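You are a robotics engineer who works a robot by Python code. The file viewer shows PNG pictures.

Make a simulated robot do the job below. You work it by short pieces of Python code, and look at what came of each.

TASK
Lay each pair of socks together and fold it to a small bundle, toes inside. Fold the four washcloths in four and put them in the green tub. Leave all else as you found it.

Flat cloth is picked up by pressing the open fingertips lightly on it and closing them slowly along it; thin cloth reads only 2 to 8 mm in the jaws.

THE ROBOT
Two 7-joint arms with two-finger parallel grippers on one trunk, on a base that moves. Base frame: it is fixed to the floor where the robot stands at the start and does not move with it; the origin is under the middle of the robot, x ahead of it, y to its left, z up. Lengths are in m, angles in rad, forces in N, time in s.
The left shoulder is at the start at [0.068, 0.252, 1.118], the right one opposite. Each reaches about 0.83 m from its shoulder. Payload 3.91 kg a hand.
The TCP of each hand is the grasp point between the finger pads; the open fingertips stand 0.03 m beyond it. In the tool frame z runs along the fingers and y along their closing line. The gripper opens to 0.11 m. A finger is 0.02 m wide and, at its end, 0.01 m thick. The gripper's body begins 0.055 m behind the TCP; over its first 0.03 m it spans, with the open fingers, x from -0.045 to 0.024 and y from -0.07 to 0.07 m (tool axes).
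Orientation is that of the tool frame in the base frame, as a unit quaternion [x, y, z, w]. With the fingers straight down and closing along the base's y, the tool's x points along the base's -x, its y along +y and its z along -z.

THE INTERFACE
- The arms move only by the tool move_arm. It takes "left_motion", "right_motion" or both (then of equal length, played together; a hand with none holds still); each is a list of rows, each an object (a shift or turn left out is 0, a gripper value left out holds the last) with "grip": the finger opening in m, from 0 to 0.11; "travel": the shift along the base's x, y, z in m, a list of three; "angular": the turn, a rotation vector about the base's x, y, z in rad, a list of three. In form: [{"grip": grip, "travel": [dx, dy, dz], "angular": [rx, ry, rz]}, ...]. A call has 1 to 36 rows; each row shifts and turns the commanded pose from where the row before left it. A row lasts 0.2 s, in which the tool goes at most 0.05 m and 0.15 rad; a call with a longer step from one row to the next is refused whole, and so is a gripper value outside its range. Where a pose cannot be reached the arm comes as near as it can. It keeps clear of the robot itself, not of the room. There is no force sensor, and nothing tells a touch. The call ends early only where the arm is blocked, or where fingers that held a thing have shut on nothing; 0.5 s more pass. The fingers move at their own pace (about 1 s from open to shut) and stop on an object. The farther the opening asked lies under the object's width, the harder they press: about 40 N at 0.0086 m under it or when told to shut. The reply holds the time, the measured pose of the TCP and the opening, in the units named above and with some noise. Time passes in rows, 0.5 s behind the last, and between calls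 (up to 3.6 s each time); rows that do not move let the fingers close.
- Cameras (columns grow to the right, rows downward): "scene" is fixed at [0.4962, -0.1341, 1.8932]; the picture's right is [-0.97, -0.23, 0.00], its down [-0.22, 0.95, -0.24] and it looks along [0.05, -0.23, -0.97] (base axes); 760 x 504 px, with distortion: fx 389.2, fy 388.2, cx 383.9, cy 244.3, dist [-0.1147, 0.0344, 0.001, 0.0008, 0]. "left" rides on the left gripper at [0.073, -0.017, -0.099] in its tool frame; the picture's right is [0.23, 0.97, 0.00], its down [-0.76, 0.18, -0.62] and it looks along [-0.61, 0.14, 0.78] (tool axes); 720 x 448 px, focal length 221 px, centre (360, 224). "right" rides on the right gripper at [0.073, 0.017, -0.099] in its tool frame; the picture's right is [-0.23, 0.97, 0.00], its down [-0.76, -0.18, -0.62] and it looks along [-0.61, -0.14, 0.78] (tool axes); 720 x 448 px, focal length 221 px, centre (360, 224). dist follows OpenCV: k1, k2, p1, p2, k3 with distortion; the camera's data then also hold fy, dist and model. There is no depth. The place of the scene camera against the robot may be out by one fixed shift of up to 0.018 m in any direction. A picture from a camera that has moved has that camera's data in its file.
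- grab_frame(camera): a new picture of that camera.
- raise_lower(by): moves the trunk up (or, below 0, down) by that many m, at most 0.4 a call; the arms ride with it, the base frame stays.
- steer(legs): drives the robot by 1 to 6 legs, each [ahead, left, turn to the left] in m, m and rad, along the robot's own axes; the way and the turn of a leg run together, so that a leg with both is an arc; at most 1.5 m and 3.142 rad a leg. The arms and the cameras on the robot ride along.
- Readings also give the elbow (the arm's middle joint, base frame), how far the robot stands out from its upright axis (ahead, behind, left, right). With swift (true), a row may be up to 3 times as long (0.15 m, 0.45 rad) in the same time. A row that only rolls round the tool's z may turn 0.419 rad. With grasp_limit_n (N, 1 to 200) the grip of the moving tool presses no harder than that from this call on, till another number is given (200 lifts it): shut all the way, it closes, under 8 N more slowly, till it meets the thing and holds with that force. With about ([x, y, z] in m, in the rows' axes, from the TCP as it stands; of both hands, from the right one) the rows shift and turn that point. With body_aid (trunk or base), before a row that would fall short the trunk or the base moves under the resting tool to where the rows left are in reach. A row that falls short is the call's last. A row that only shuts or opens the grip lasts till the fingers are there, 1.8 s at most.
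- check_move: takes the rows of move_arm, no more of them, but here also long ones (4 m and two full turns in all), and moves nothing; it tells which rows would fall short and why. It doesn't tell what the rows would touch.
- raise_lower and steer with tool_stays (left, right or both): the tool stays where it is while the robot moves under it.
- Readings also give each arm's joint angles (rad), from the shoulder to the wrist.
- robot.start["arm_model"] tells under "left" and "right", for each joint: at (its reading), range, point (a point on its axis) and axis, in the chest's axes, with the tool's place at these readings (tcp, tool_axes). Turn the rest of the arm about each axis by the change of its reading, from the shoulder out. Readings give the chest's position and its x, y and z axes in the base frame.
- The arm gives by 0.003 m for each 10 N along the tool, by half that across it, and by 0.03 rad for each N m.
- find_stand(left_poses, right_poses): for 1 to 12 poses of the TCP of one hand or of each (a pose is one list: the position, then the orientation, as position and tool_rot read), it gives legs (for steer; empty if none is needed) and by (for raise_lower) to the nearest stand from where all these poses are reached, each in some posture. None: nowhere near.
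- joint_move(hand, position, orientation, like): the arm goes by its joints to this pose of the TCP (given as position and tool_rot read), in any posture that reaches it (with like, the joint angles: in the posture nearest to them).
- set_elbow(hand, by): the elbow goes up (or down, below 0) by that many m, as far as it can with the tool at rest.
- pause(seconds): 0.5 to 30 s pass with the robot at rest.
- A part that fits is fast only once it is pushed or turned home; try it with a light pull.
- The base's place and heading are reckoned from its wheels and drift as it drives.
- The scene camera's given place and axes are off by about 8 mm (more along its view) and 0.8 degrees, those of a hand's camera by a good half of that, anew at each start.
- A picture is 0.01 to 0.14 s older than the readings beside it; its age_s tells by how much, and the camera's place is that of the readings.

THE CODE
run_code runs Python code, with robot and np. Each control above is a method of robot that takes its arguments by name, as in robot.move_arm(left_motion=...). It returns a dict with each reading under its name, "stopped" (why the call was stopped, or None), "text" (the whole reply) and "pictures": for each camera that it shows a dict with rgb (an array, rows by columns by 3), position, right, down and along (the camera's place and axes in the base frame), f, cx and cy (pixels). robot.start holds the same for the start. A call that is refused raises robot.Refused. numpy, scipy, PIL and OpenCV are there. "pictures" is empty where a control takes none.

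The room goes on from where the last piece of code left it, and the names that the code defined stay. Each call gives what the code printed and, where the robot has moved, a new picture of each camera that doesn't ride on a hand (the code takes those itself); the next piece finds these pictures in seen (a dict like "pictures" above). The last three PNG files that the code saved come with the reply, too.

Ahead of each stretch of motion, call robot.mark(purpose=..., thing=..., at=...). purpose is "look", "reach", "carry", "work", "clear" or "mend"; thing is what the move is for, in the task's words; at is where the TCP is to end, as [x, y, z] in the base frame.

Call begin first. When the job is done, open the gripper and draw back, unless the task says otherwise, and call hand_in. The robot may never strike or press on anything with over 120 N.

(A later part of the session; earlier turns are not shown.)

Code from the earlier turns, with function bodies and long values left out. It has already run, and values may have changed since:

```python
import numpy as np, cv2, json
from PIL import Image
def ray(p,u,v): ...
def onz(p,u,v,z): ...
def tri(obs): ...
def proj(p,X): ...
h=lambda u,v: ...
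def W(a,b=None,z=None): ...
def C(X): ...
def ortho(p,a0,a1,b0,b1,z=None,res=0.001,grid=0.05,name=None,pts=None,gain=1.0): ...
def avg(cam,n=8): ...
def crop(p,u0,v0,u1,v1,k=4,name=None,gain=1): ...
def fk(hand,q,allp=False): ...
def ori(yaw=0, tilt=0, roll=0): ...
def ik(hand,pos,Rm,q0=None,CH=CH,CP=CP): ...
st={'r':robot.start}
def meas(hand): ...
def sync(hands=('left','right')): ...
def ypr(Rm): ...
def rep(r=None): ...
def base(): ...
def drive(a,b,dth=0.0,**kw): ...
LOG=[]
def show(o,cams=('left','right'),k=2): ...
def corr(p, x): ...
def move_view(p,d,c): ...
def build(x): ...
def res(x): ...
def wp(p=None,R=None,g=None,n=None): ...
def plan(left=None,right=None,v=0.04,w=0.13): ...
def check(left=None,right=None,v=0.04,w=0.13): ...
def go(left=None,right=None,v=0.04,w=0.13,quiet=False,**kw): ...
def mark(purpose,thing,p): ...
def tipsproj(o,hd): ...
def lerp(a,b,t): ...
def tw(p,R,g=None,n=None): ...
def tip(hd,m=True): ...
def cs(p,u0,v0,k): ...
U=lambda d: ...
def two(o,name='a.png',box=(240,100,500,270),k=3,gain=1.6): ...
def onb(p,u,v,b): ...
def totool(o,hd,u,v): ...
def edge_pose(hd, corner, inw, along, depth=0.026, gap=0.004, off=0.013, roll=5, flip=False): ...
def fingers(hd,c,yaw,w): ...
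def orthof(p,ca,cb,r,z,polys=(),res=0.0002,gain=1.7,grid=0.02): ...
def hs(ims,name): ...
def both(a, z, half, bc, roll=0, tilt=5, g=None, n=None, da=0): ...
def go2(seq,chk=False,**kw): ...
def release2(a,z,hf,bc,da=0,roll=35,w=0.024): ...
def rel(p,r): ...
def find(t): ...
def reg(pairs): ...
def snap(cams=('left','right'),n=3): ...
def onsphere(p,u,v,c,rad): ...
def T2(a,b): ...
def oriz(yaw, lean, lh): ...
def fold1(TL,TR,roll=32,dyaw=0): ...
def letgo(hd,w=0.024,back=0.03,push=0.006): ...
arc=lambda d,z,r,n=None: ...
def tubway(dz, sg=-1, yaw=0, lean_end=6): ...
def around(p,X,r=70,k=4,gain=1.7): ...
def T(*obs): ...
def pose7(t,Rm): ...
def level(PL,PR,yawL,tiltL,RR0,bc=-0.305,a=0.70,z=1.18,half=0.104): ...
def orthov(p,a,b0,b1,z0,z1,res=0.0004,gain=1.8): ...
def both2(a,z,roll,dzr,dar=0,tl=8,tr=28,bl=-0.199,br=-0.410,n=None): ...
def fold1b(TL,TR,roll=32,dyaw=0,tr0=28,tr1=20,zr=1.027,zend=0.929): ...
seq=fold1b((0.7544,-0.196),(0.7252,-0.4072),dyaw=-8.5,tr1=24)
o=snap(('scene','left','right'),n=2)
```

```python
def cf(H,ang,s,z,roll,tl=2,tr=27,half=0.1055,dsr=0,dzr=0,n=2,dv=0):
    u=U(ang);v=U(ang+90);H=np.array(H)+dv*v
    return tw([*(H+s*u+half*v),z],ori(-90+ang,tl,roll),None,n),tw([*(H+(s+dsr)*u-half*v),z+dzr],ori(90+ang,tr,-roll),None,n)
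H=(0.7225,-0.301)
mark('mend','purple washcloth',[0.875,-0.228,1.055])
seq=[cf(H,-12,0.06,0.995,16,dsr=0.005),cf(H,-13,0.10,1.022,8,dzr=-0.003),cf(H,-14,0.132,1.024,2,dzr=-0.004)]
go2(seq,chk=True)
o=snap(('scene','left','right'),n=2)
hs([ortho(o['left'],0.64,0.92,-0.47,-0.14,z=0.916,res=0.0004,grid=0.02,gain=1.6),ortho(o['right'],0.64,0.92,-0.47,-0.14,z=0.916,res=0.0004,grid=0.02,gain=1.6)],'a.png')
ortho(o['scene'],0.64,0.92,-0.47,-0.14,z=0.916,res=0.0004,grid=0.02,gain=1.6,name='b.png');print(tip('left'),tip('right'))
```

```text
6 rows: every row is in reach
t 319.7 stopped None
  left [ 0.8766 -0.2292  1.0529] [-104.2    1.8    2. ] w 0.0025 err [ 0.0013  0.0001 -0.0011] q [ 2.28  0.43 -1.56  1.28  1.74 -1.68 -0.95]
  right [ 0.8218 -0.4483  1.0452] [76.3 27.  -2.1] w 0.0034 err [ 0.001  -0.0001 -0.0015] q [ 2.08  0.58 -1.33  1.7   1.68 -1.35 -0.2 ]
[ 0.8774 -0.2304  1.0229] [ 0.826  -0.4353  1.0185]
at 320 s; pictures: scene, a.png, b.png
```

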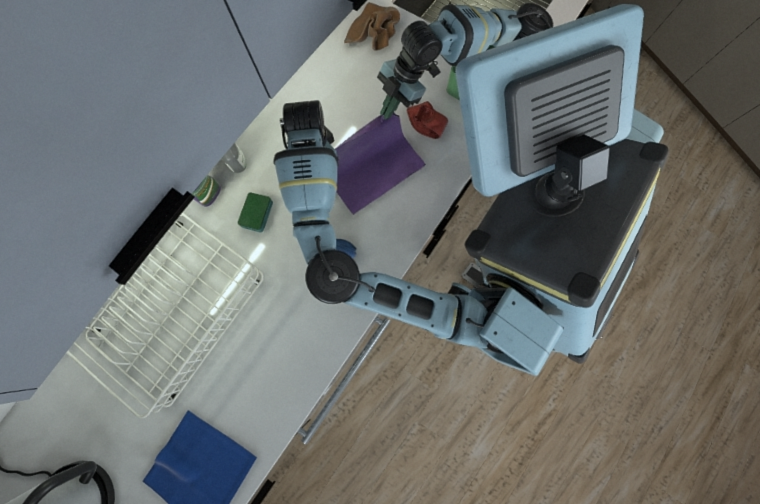

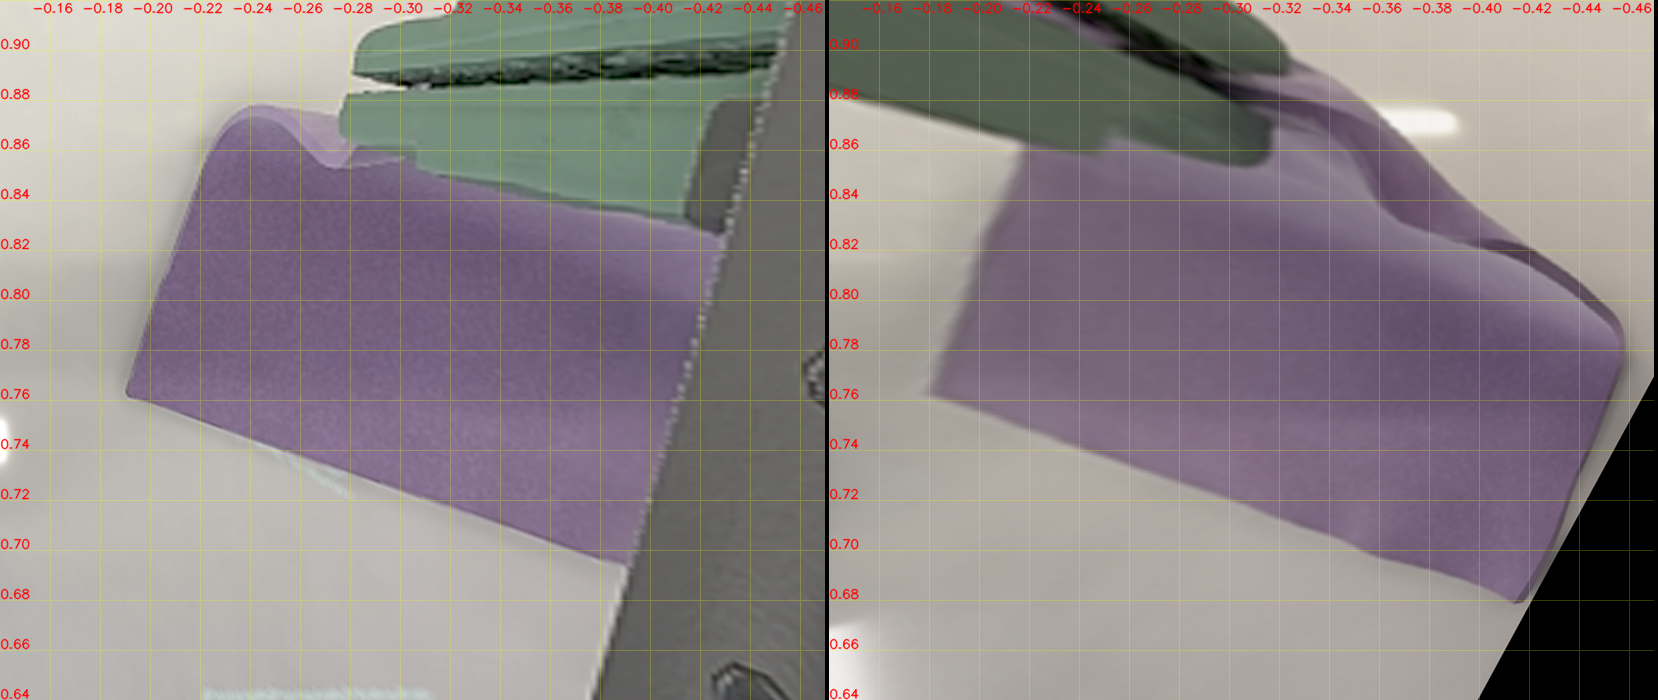

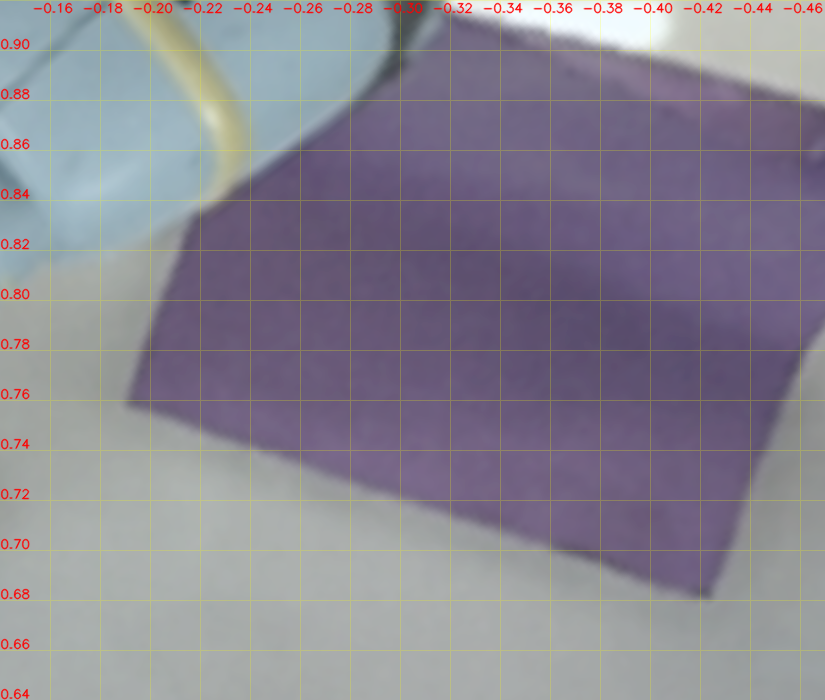

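```python
H=(0.720,-0.304)
mark('work','purple washcloth',[0.755,-0.205,0.955])
def cf2(H,ang,yaw,sl,sr,z,roll,dv,tl=2,tr=26,half=0.1055,n=2):
    u=U(ang);v=U(ang+90);H=np.array(H)+dv*v
    return tw([*(H+sl*u+half*v),z],ori(-90+yaw,tl,roll),None,n),tw([*(H+sr*u-half*v),z],ori(90+yaw,tr,-roll),None,n)
seq=[cf2(H,-19.5,-14,0.098,0.114,1.010,8,0.011),cf2(H,-19.5,-15,0.066,0.078,0.986,16,0.006),cf2(H,-19.5,-16,0.038,0.047,0.958,23,0.002)]
end=[cf2(H,-19.5,-17,0.015,0.021,0.929,29,0,tr=24)]
check([s[0] for s in seq+end],[s[1] for s in seq+end])
go2(seq)
o=snap(('scene','left','right'),n=2)
hs([ortho(o['left'],0.66,0.90,-0.38,-0.16,z=0.916,res=0.0003,grid=0.02,gain=1.9),ortho(o['right'],0.64,0.88,-0.50,-0.28,z=0.916,res=0.0003,grid=0.02,gain=1.9)],'a.png')
hs([crop(o['left'],300,130,440,230,6,gain=2.2),crop(o['right'],265,85,465,225,5,gain=2.2)],'b.png')
print(tip('left'),tip('right'))
```

```text
8 rows: every row is in reach
t 321.9 stopped None
  left [ 0.7826 -0.2119  0.9857] [-106.     1.8   22.6] w 0.0025 err [ 0.0019 -0.0007  0.0001] q [ 2.21  0.81 -1.61  2.08  1.37 -1.34 -0.53]
  right [ 0.7158 -0.426   0.9808] [ 73.7  26.  -22.8] w 0.0034 err [ 0.0007 -0.0003 -0.002 ] q [ 2.08  0.6  -1.52  2.31  1.07 -1.39  0.56]
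[ 0.7934 -0.2159  0.958 ] [ 0.7304 -0.4176  0.9559]
at 322 s; pictures: scene, a.png, b.png
```

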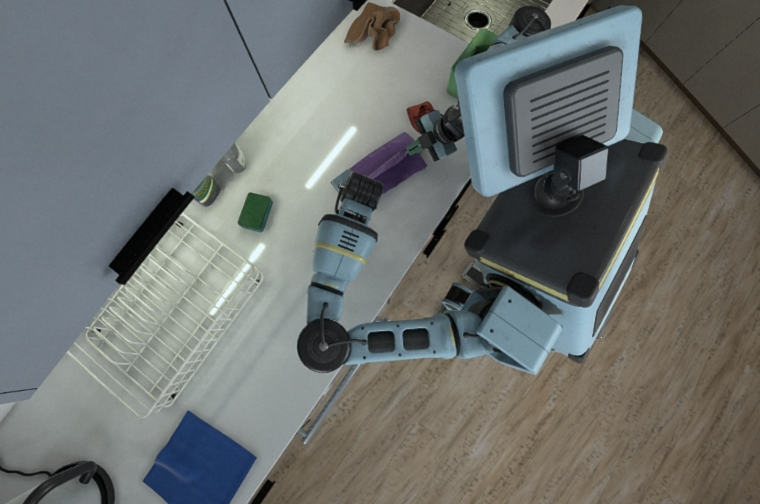

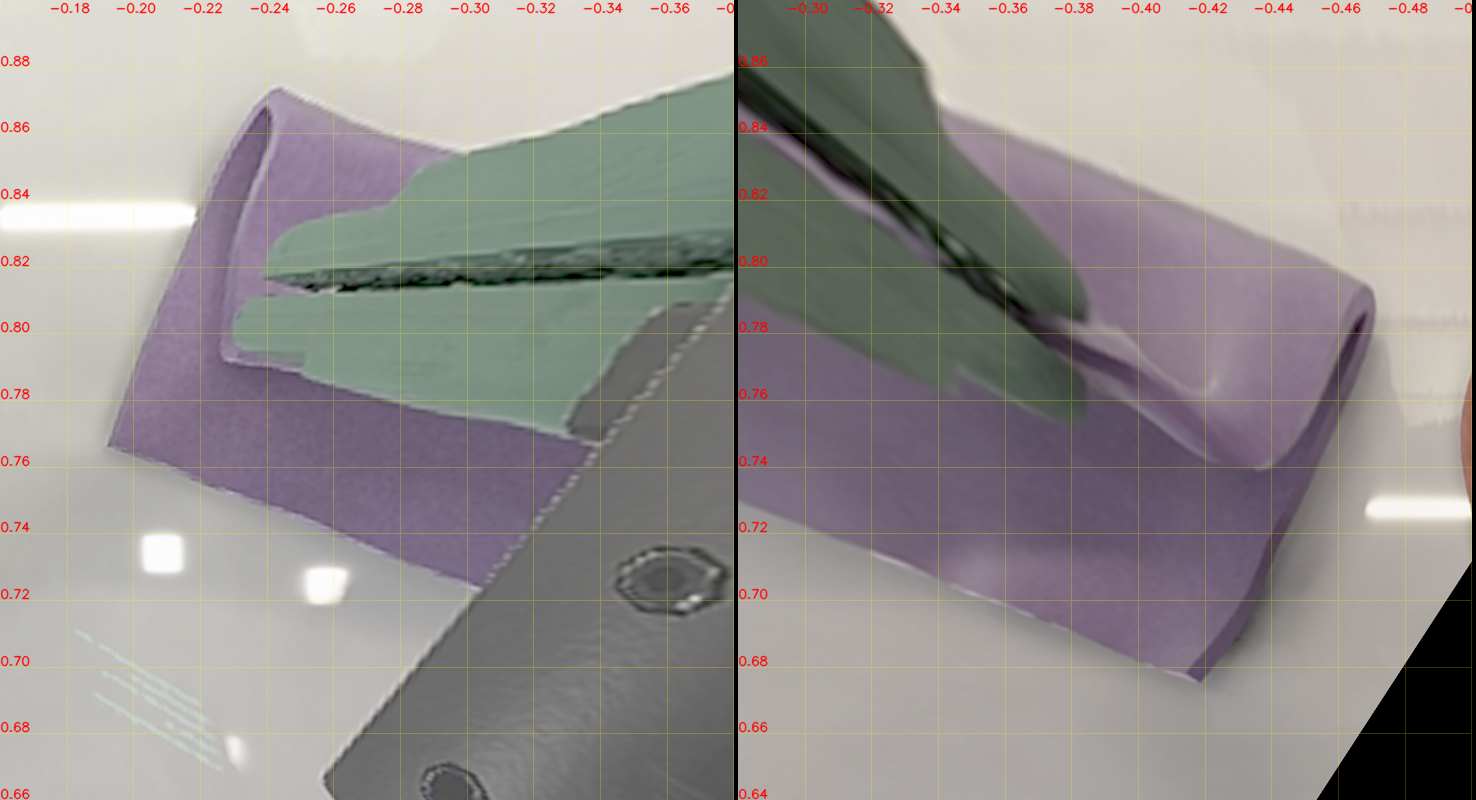

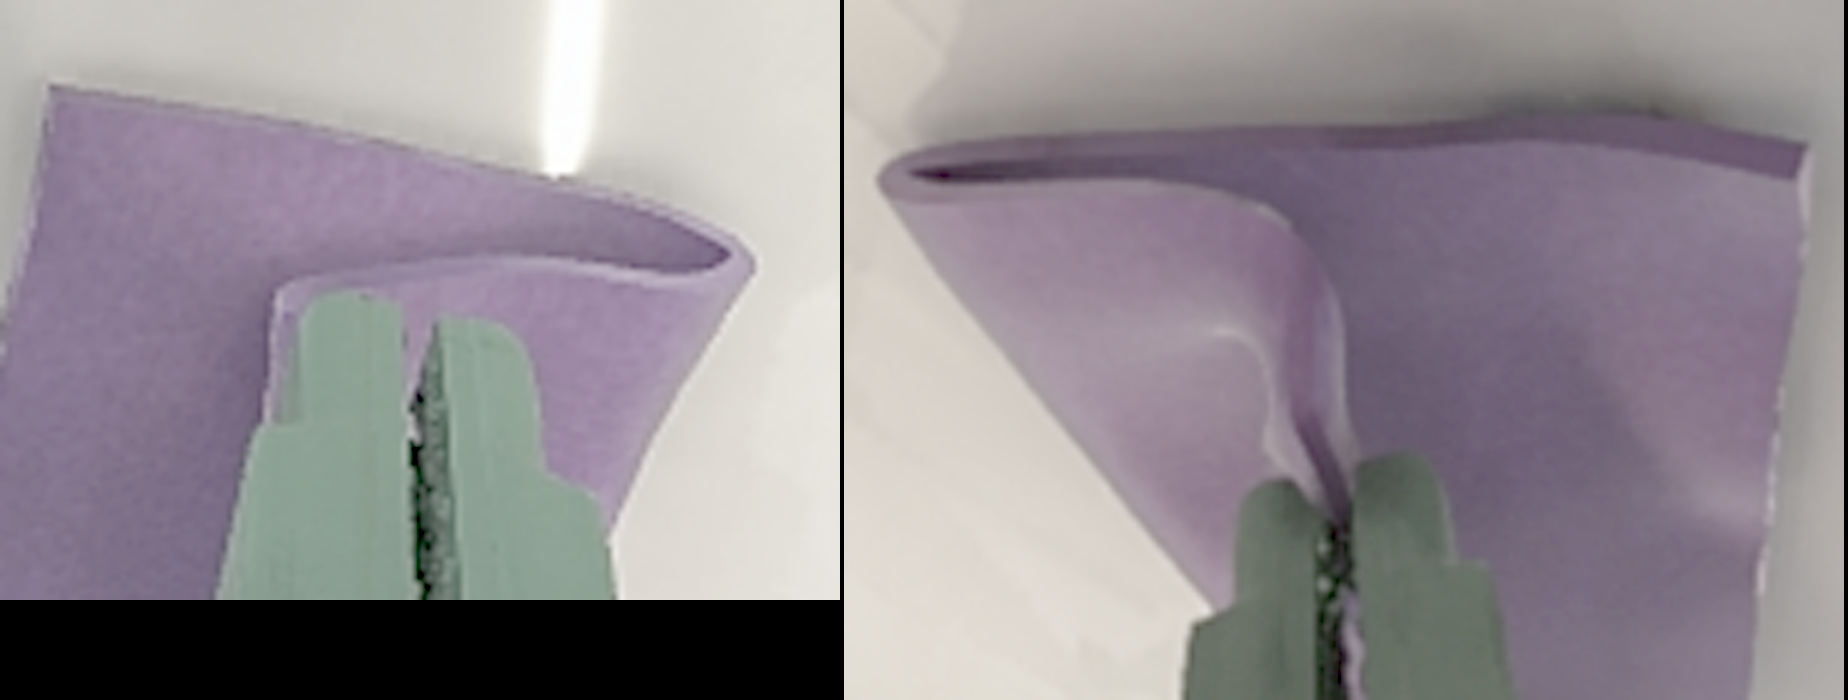

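```python
H=(0.721,-0.3055)
end=[cf2(H,-21.5,-17,0.016,0.029,0.940,27,0.001,tr=25,n=2),cf2(H,-21.5,-17,0.007,0.022,0.930,30,0.0,tr=24,n=1)]
go2(end,chk=True,quiet=True)
mark('clear','purple washcloth',[0.73,-0.2,1.0])
LL=letgo('left',0.024,0.022,0.004);LR=letgo('right',0.026,0.022,0.002)
go(LL,LR)
o=snap(('scene','left','right'),n=2)
hs([ortho(o['left'],0.66,0.90,-0.38,-0.16,z=0.918,res=0.0003,grid=0.02,gain=1.9),ortho(o['right'],0.64,0.88,-0.50,-0.28,z=0.918,res=0.0003,grid=0.02,gain=1.9)],'a.png')
hs([crop(o['left'],280,100,440,230,5,gain=2.2),crop(o['right'],265,65,465,225,5,gain=2.2)],'b.png')
print(tip('left'),tip('right'))
```

```text
3 rows: every row is in reach
t 324.5 stopped None
  left [ 0.748  -0.2017  0.9804] [-107.2    1.7   29.9] w 0.0245 err [0.001  0.0002 0.    ] q [ 2.21  0.92 -1.64  2.3   1.2  -1.29 -0.42]
  right [ 0.68   -0.4273  0.9749] [ 72.8  24.1 -29.9] w 0.0264 err [ 0.0007  0.0001 -0.0014] q [ 2.1   0.51 -1.58  2.44  0.94 -1.58  0.78]
[ 0.762  -0.2069  0.9544] [ 0.6975 -0.4215  0.9512]
at 325 s; pictures: scene, a.png, b.png
```

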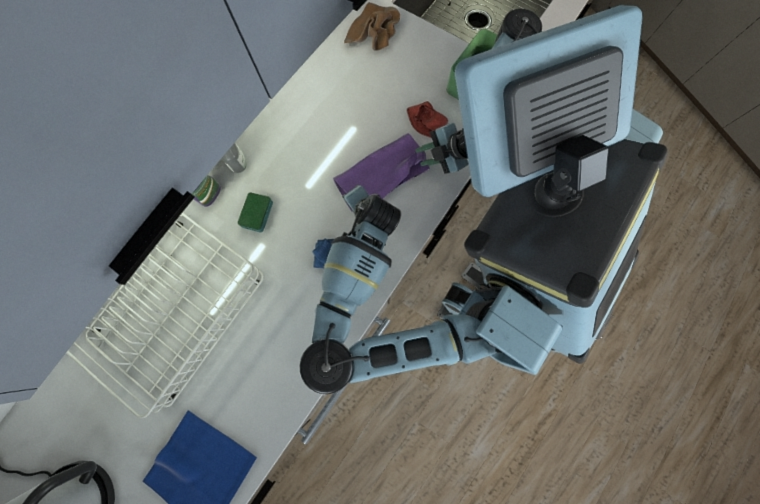

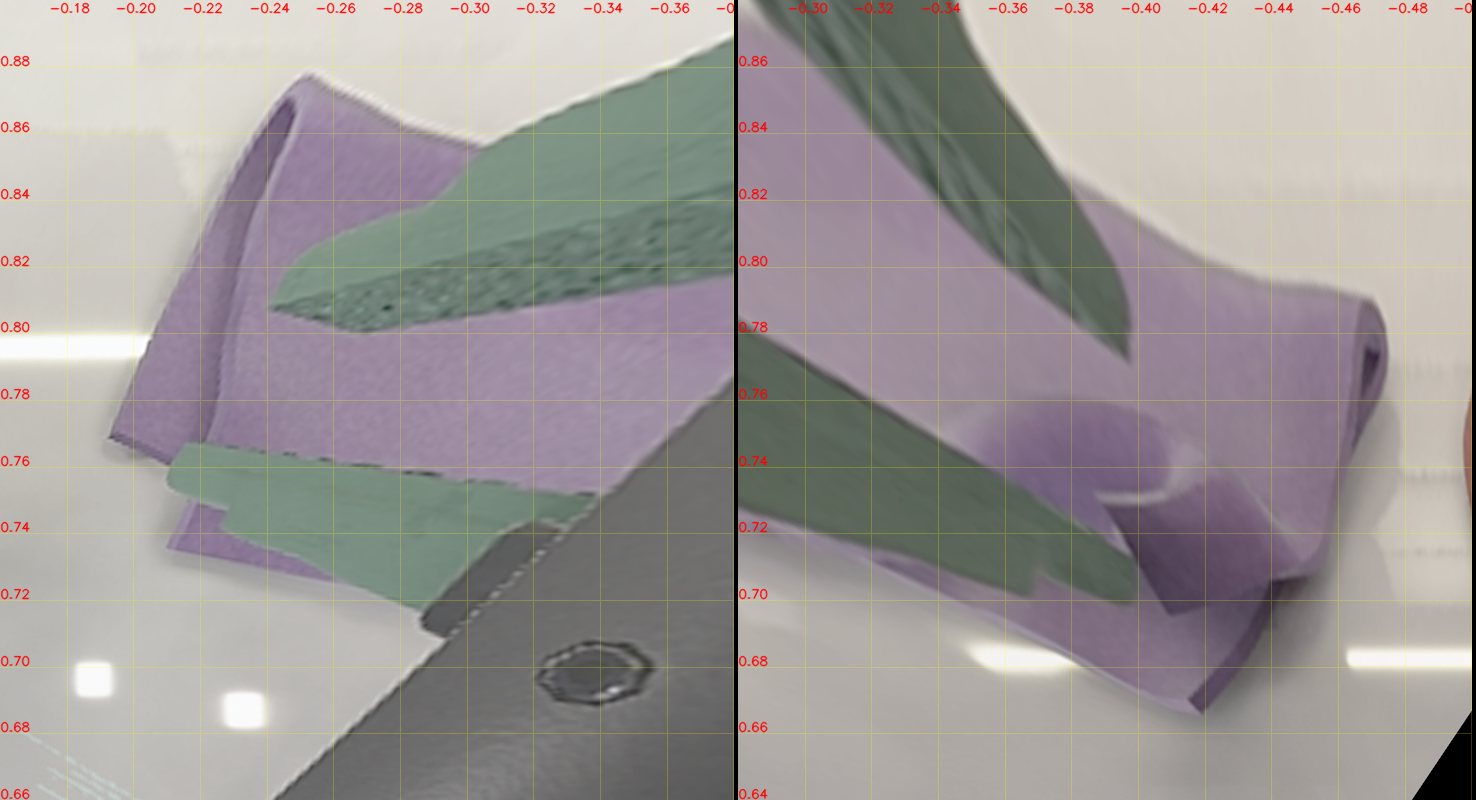

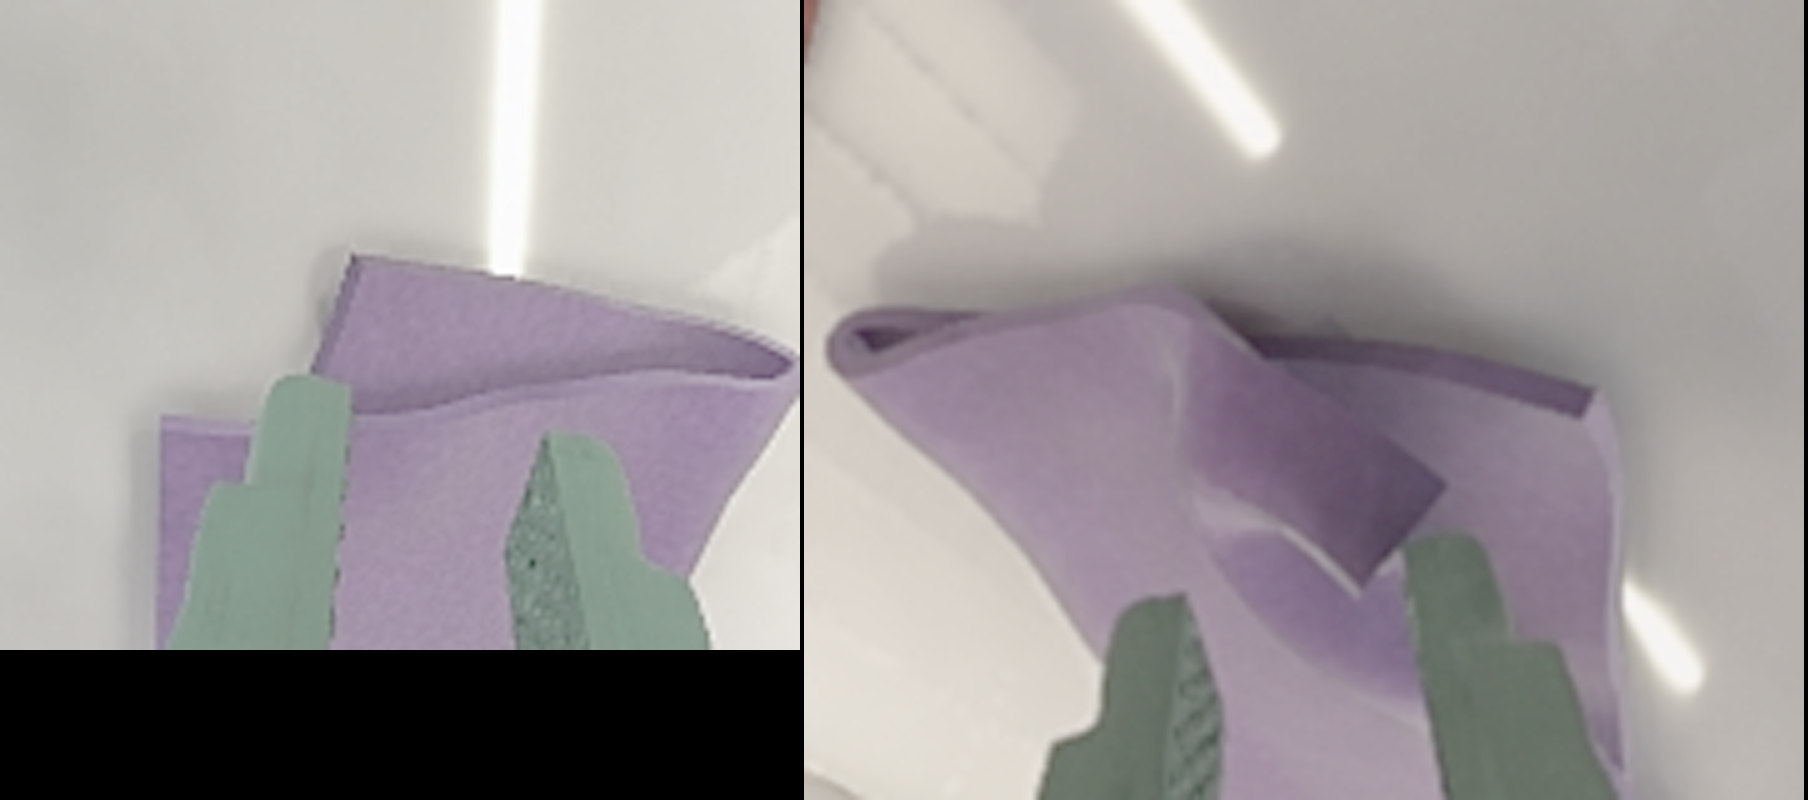

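```python
Lw=[tw([0.75,-0.20,0.995],ori(-90,4,22),0.03),tw([0.755,-0.20,1.03],ori(-62,8,12),0.032)]
Rw=[tw([0.688,-0.43,0.99],ori(68,20,-24),0.03)]+[tw([0.70,-0.44,1.01],ori(58,14,-14),0.03)]
go(Lw,Rw)
o=snap(('scene','left','right'),n=3)
hs([ortho(o['left'],0.64,0.90,-0.50,-0.16,z=0.919,res=0.0004,grid=0.02,gain=1.9),ortho(o['right'],0.64,0.90,-0.50,-0.16,z=0.919,res=0.0004,grid=0.02,gain=1.9)],'a.png')
hs([crop(o['scene'],380,120,440,190,11,gain=2),crop(o['right'],265,65,465,225,5,gain=2.2)],'b.png')
```

```text
t 326.4 stopped None
  left [ 0.7482 -0.1995  1.0595] [-61.8   7.8  11.7] w 0.0315 err [ 0.0006 -0.0002  0.0004] q [ 2.37  0.77 -1.53  2.05  1.65 -1.6   0.22]
  right [ 0.6913 -0.4426  1.0375] [ 58.1  14.  -14. ] w 0.0295 err [ 0.0012 -0.0005 -0.0007] q [ 2.21  0.51 -1.39  2.2   1.48 -1.67  0.7 ]
at 326 s; pictures: scene, a.png, b.png
```

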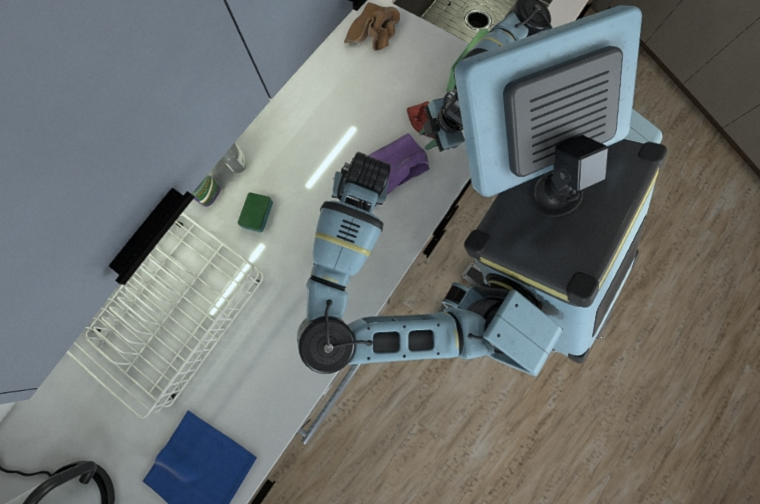

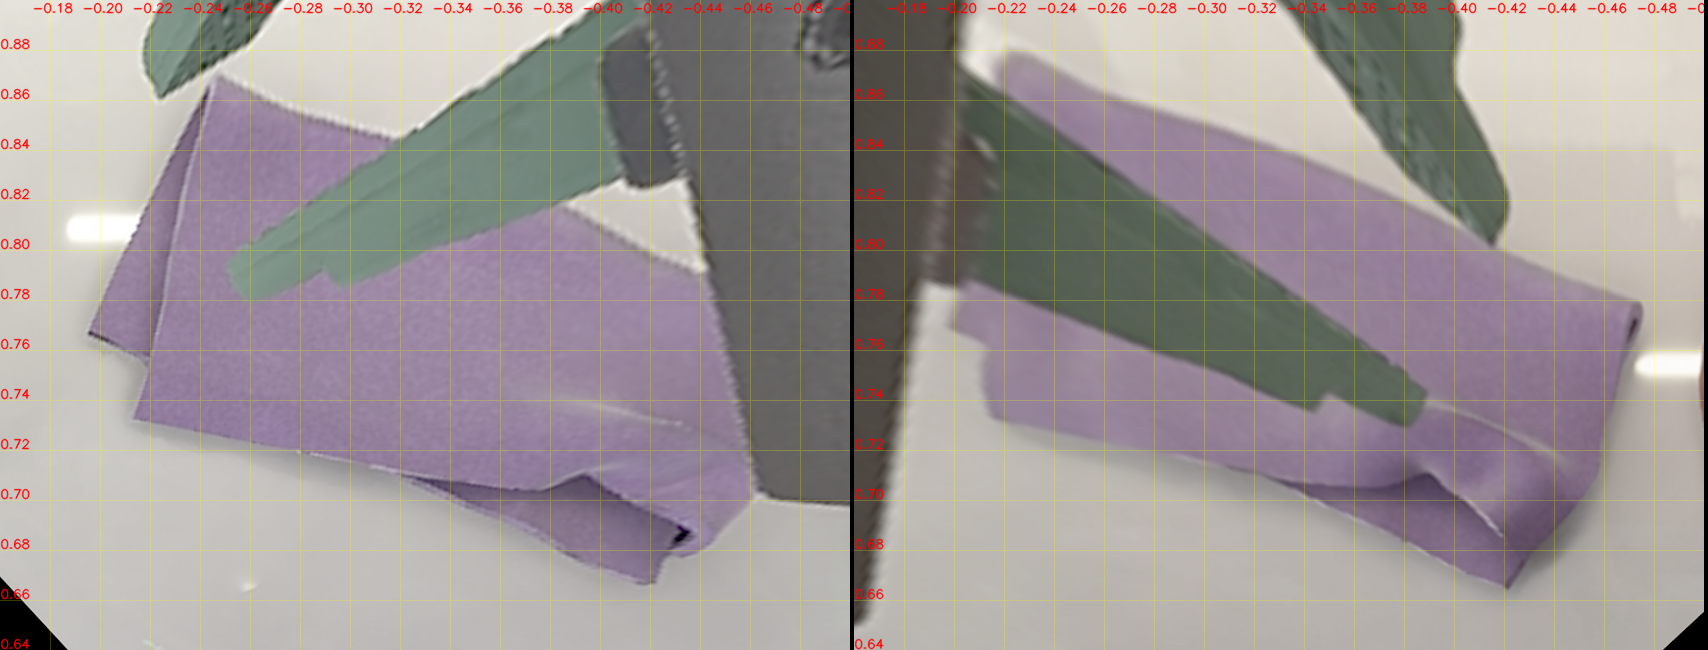

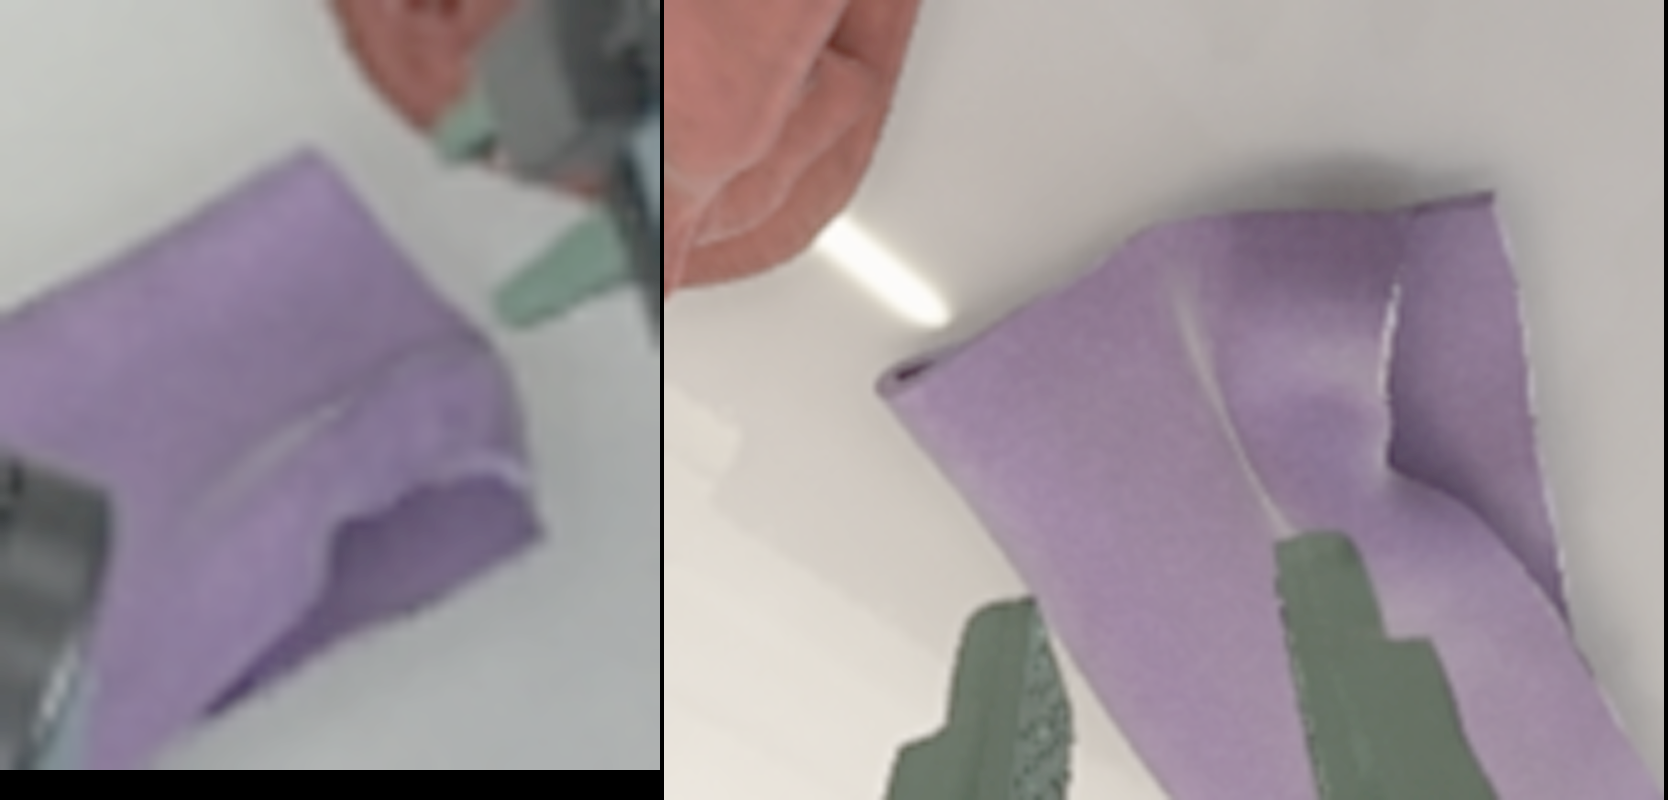

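```python
print(np.round(C(o['left']['position']),3),np.round(C(o['right']['position']),3))
im1,uv1=around(o['left'],[0.69,-0.42,0.925],28,16,2.2);im2,uv2=around(o['right'],[0.69,-0.42,0.925],56,8,2.2);print(uv1,uv2)
hs([im1,im2],'a.png')
op=LOG[-2]
im3,uv3=around(op['right'],[0.69,-0.42,0.925],70,6,2.2);im4,uv4=around(o['scene'],[0.69,-0.42,0.925],20,22,2.2);print(uv3,uv4)
hs([im3,im4],'b.png')
```

```text
[ 0.671 -0.142  1.142] [ 0.61  -0.502  1.108]
(170, 197) (350, 71)
(317, 88) (402, 141)
at 326 s; pictures: a.png, b.png
```

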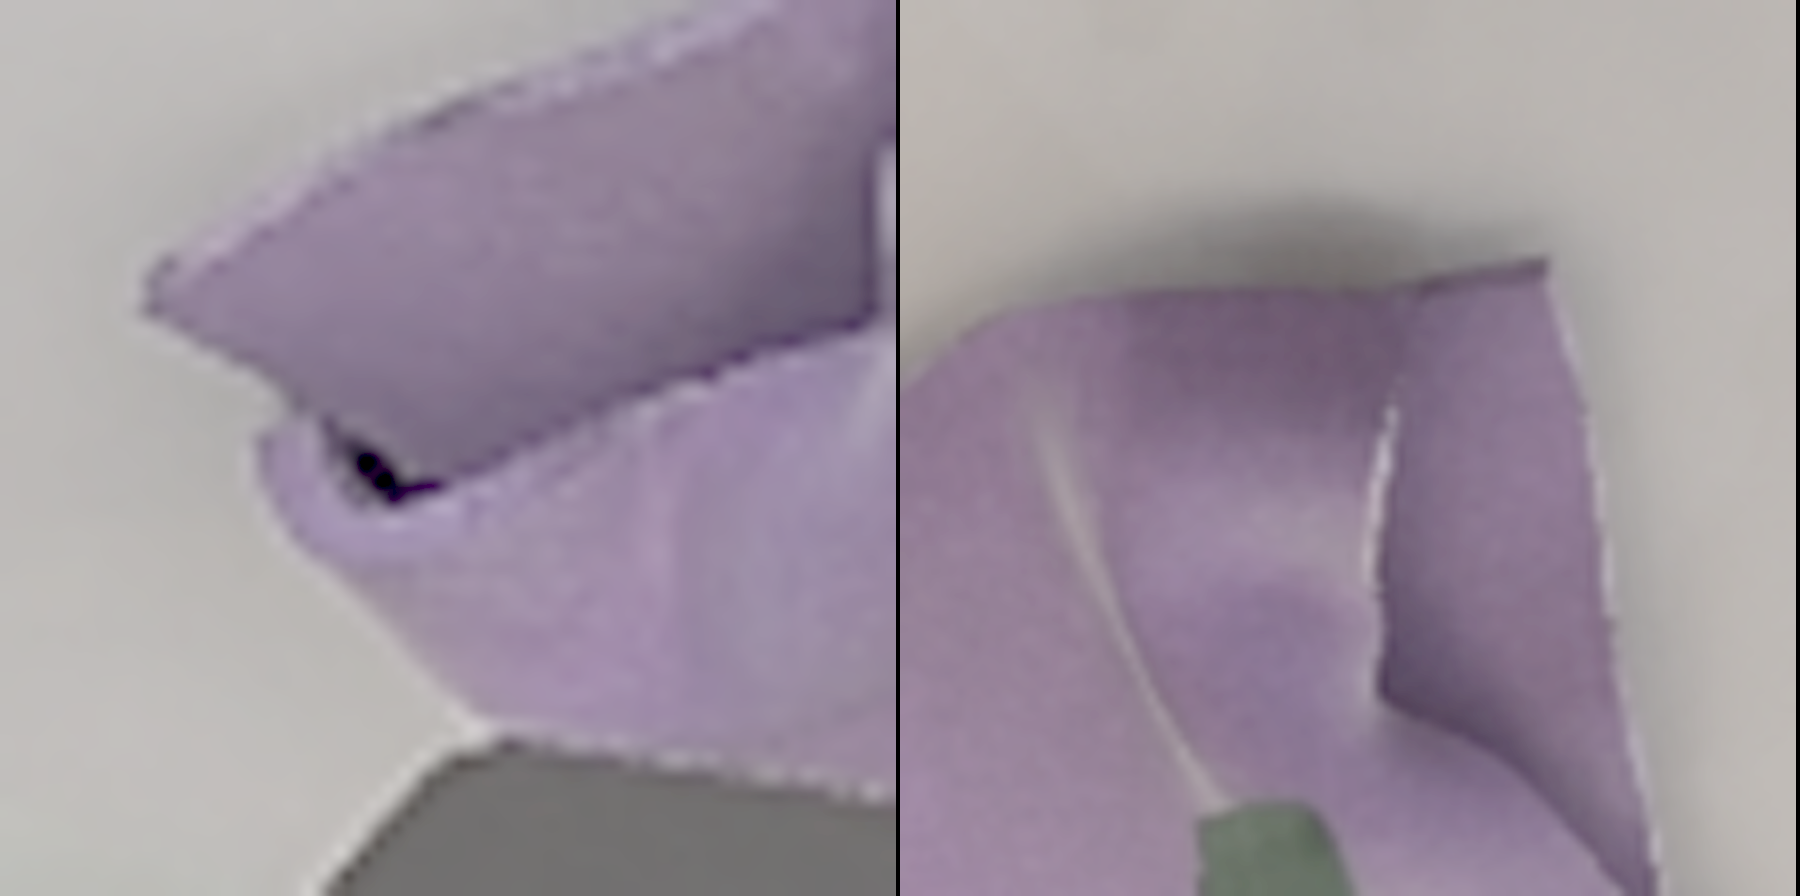

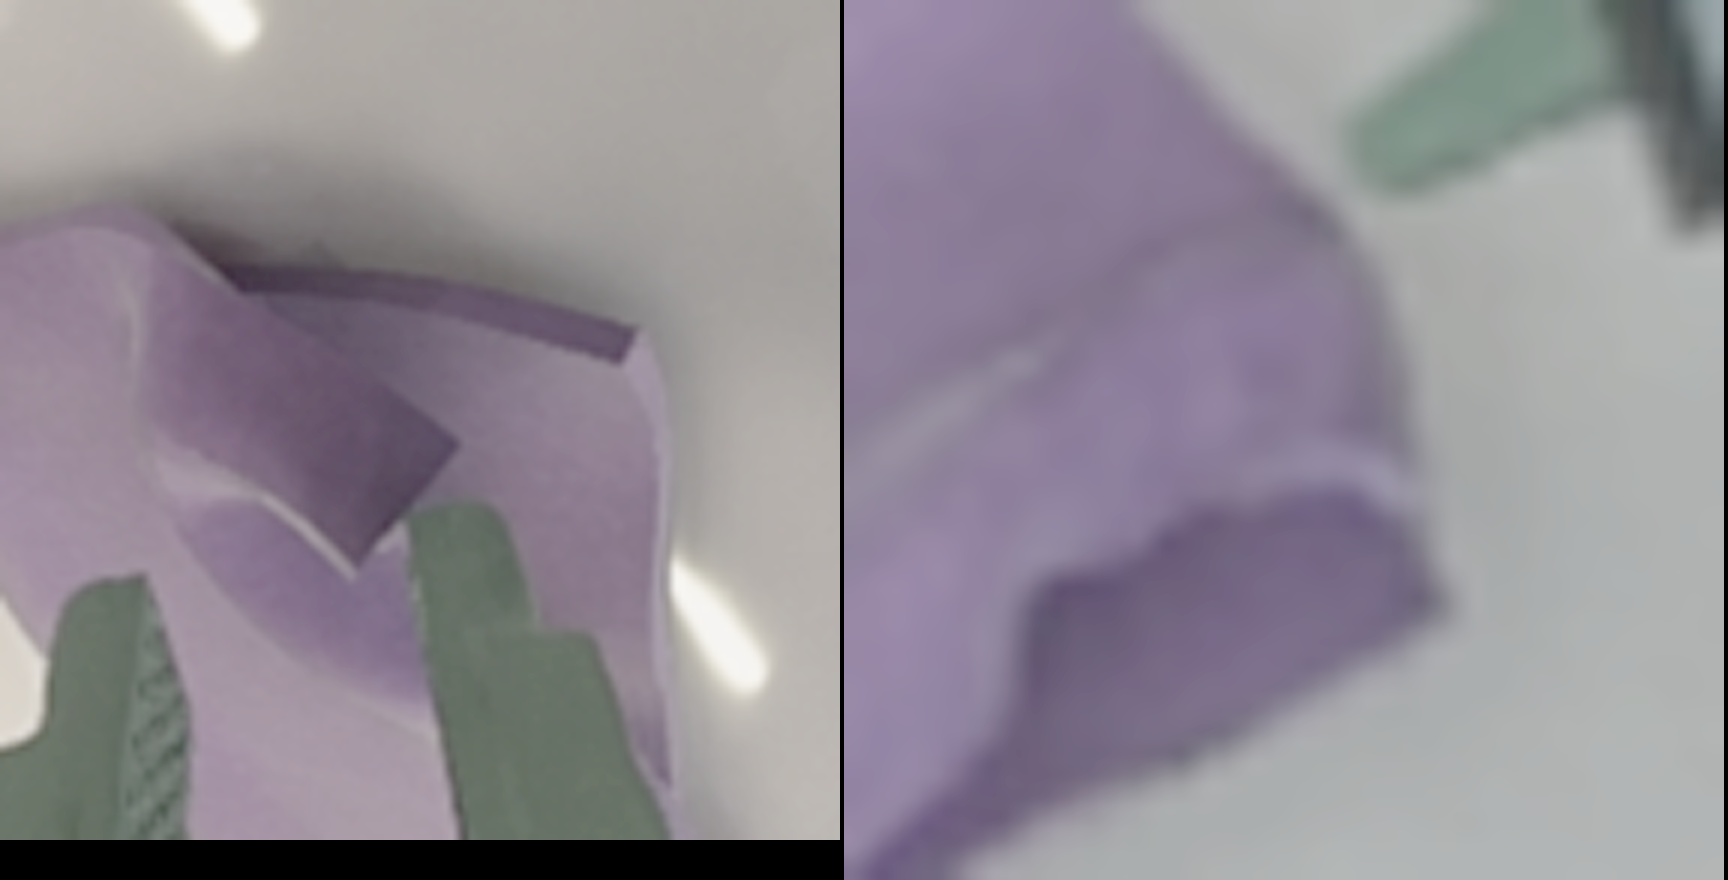

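```python
c,yaw,roll,w=edge_pose('left',(0.7325,-0.2135),-11,-101,depth=0.020,gap=0.004,off=0.012,roll=4);print(c,yaw,roll,w)
R0=ori(yaw,0,roll)
mark('mend','purple washcloth',[*c,0.943])
go(left=[tw([c[0],c[1]+0.005,0.975],ori(-88,2,6),0.026),tw([*c,0.94],R0,w,n=2)],quiet=True)
o=snap(('left',));Image.fromarray(orthof(o['left'],0.75,-0.22,0.07,0.917,fingers('left',c,yaw,w))).save('a.png')
```

```text
[ 0.7381 -0.2268] -101 4 0.024
at 328 s; pictures: scene, a.png
```

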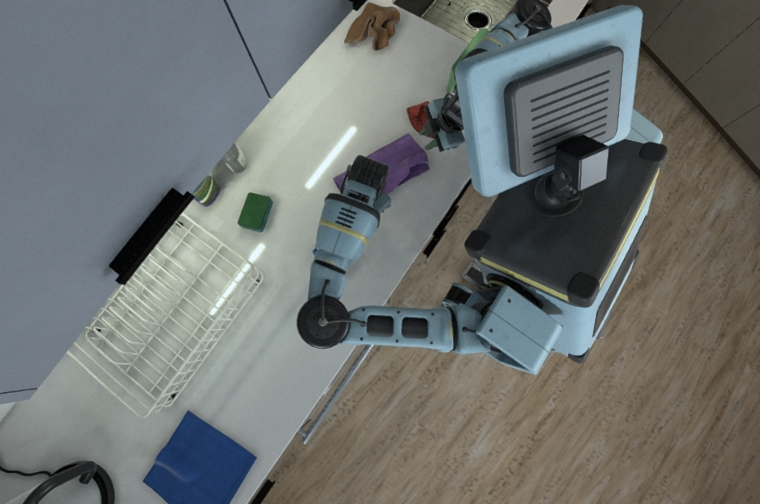

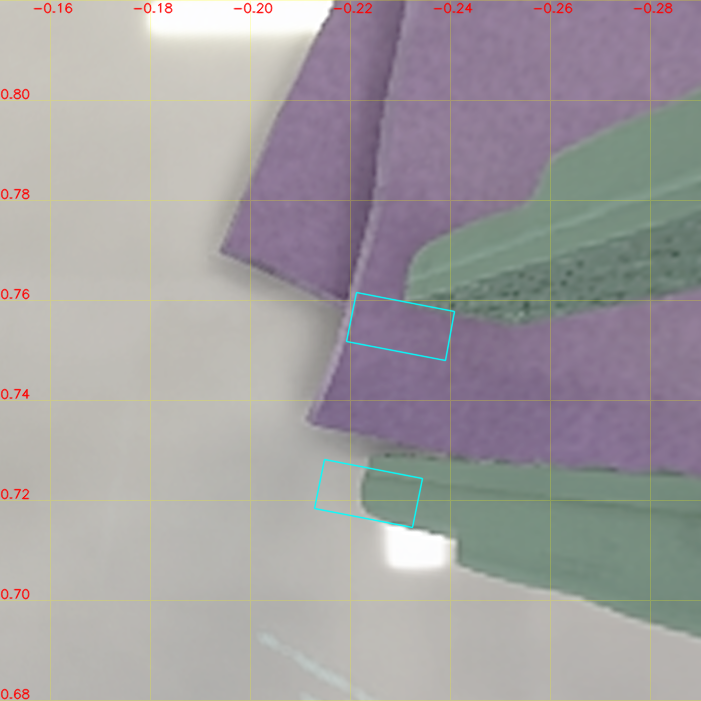

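```python
c=np.array([0.7392,-0.2255]);c2=c+0.002*U(-11)
go(left=[tw([*c,0.913],R0,n=2),tw([*c2,0.913],R0,0.0,n=6),wp(n=2)],quiet=True)
print(st['r']['left_width'],tip('left'))
assert st['r']['left_width']>0.001
mark('mend','purple washcloth',[0.765,-0.205,0.955])
go(left=[tw([0.755,-0.228,0.945],ori(-104,0,8),n=2),tw([0.785,-0.228,0.968],ori(-108,0,12),n=2),tw([0.80,-0.222,0.972],ori(-112,0,16),n=2)])
o=snap(('scene','left','right'),n=2)
hs([ortho(o['left'],0.64,0.90,-0.50,-0.16,z=0.917,res=0.0004,grid=0.02,gain=1.9),ortho(o['right'],0.64,0.90,-0.50,-0.16,z=0.919,res=0.0004,grid=0.02,gain=1.9)],'a.png')
crop(o['left'],280,100,440,230,6,'b.png',gain=2.2);None
```

```text
0.0017 [ 0.7424 -0.2256  0.9153]
t 333.2 stopped None
  left [ 0.7939 -0.2187  1.0003] [-111.8   -0.1   15.9] w 0.0015 err [ 0.0016  0.0002 -0.0005] q [ 2.2   0.72 -1.56  1.94  1.5  -1.45 -0.73]
  right [ 0.6912 -0.4426  1.0373] [ 58.1  14.  -14. ] w 0.0295 err [ 0.0011 -0.0005 -0.0009] q [ 2.2   0.51 -1.39  2.2   1.48 -1.67  0.7 ]
at 333 s; pictures: scene, a.png, b.png
```

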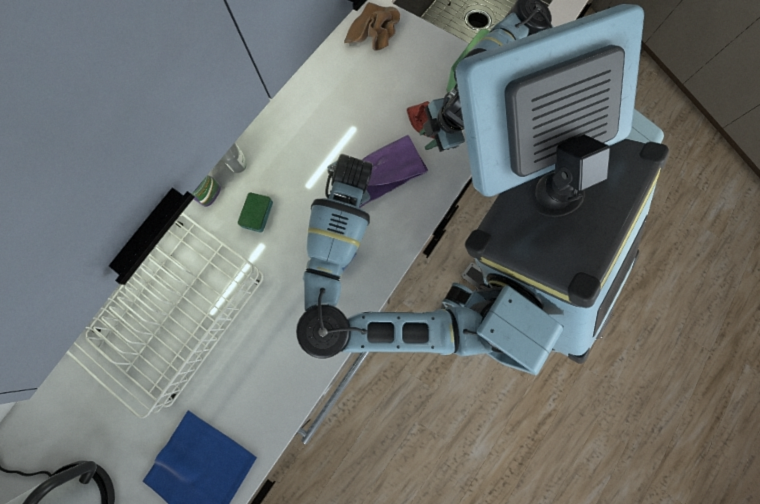

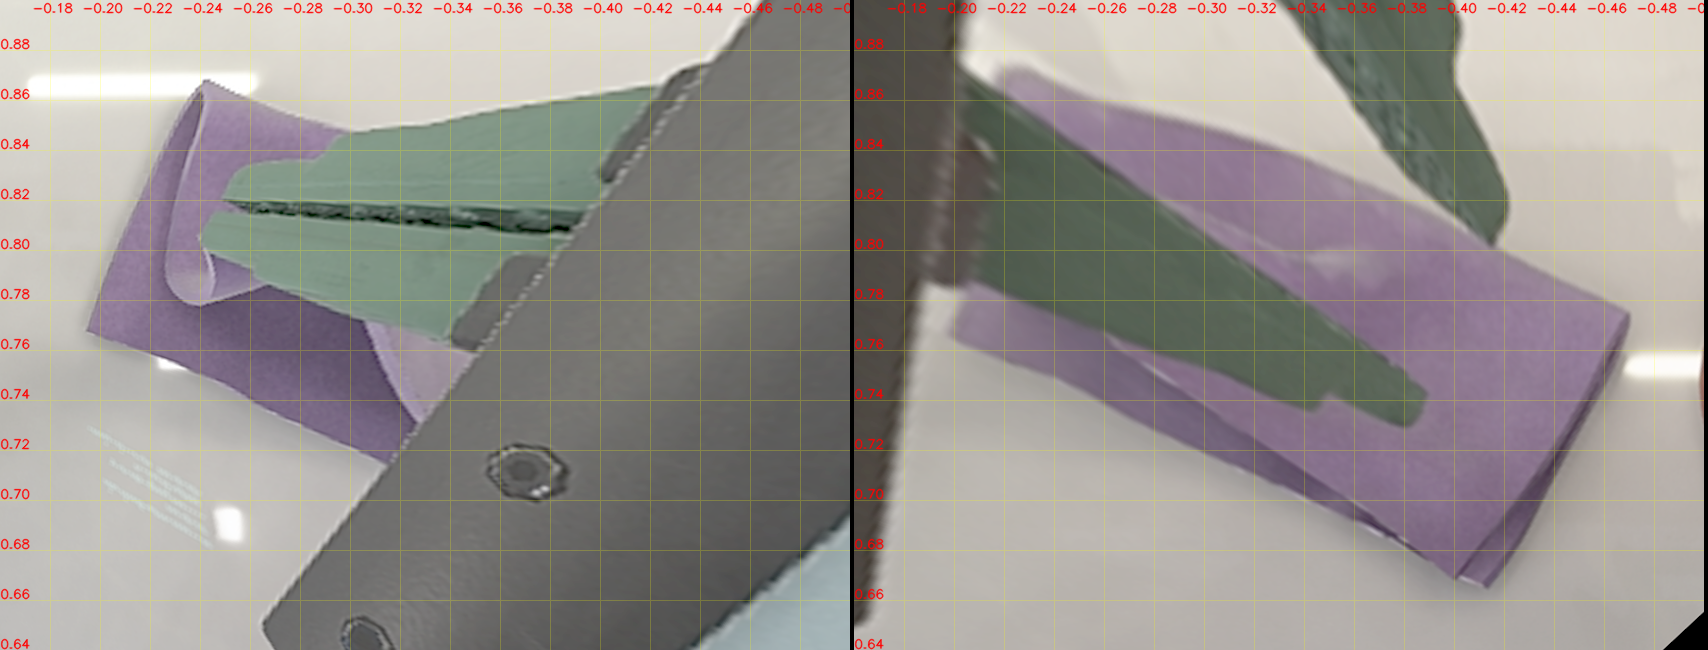

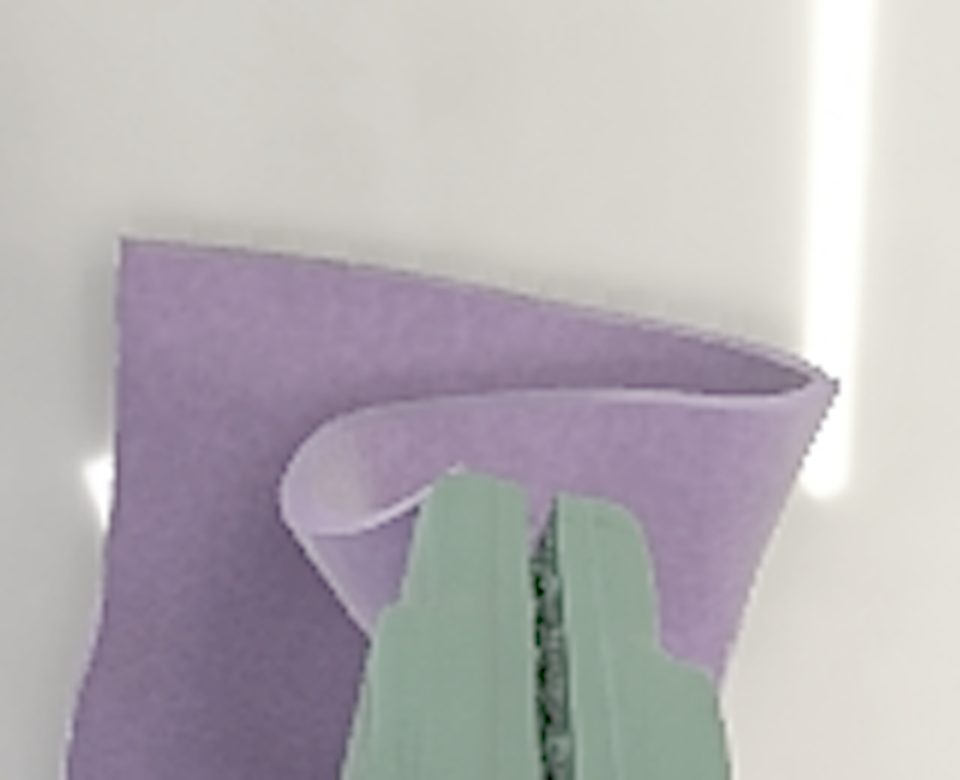

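```python
go(left=[tw([0.778,-0.209,0.953],ori(-113,0,23),n=2),tw([0.758,-0.201,0.928],ori(-113,0,30),n=2)],quiet=True)
mark('clear','purple washcloth',[0.75,-0.19,1.03])
go(left=letgo('left',0.022,0.022,0.003)+[tw([0.745,-0.195,1.0],ori(-90,2,16),0.034)])
o=snap(('scene','left','right'),n=2)
hs([ortho(o['left'],0.64,0.90,-0.50,-0.16,z=0.918,res=0.0004,grid=0.02,gain=1.9),ortho(o['right'],0.64,0.90,-0.50,-0.16,z=0.919,res=0.0004,grid=0.02,gain=1.9)],'a.png')
```

```text
t 336.6 stopped None
  left [ 0.7381 -0.195   1.0283] [-89.8   2.   15.8] w 0.0336 err [ 0.0014 -0.001  -0.0005] q [ 2.28  0.82 -1.53  2.14  1.55 -1.56 -0.23]
  right [ 0.6911 -0.4421  1.0366] [ 58.1  14.  -14. ] w 0.0295 err [ 0.001   0.     -0.0016] q [ 2.21  0.5  -1.39  2.2   1.48 -1.67  0.7 ]
at 337 s; pictures: scene, a.png
```

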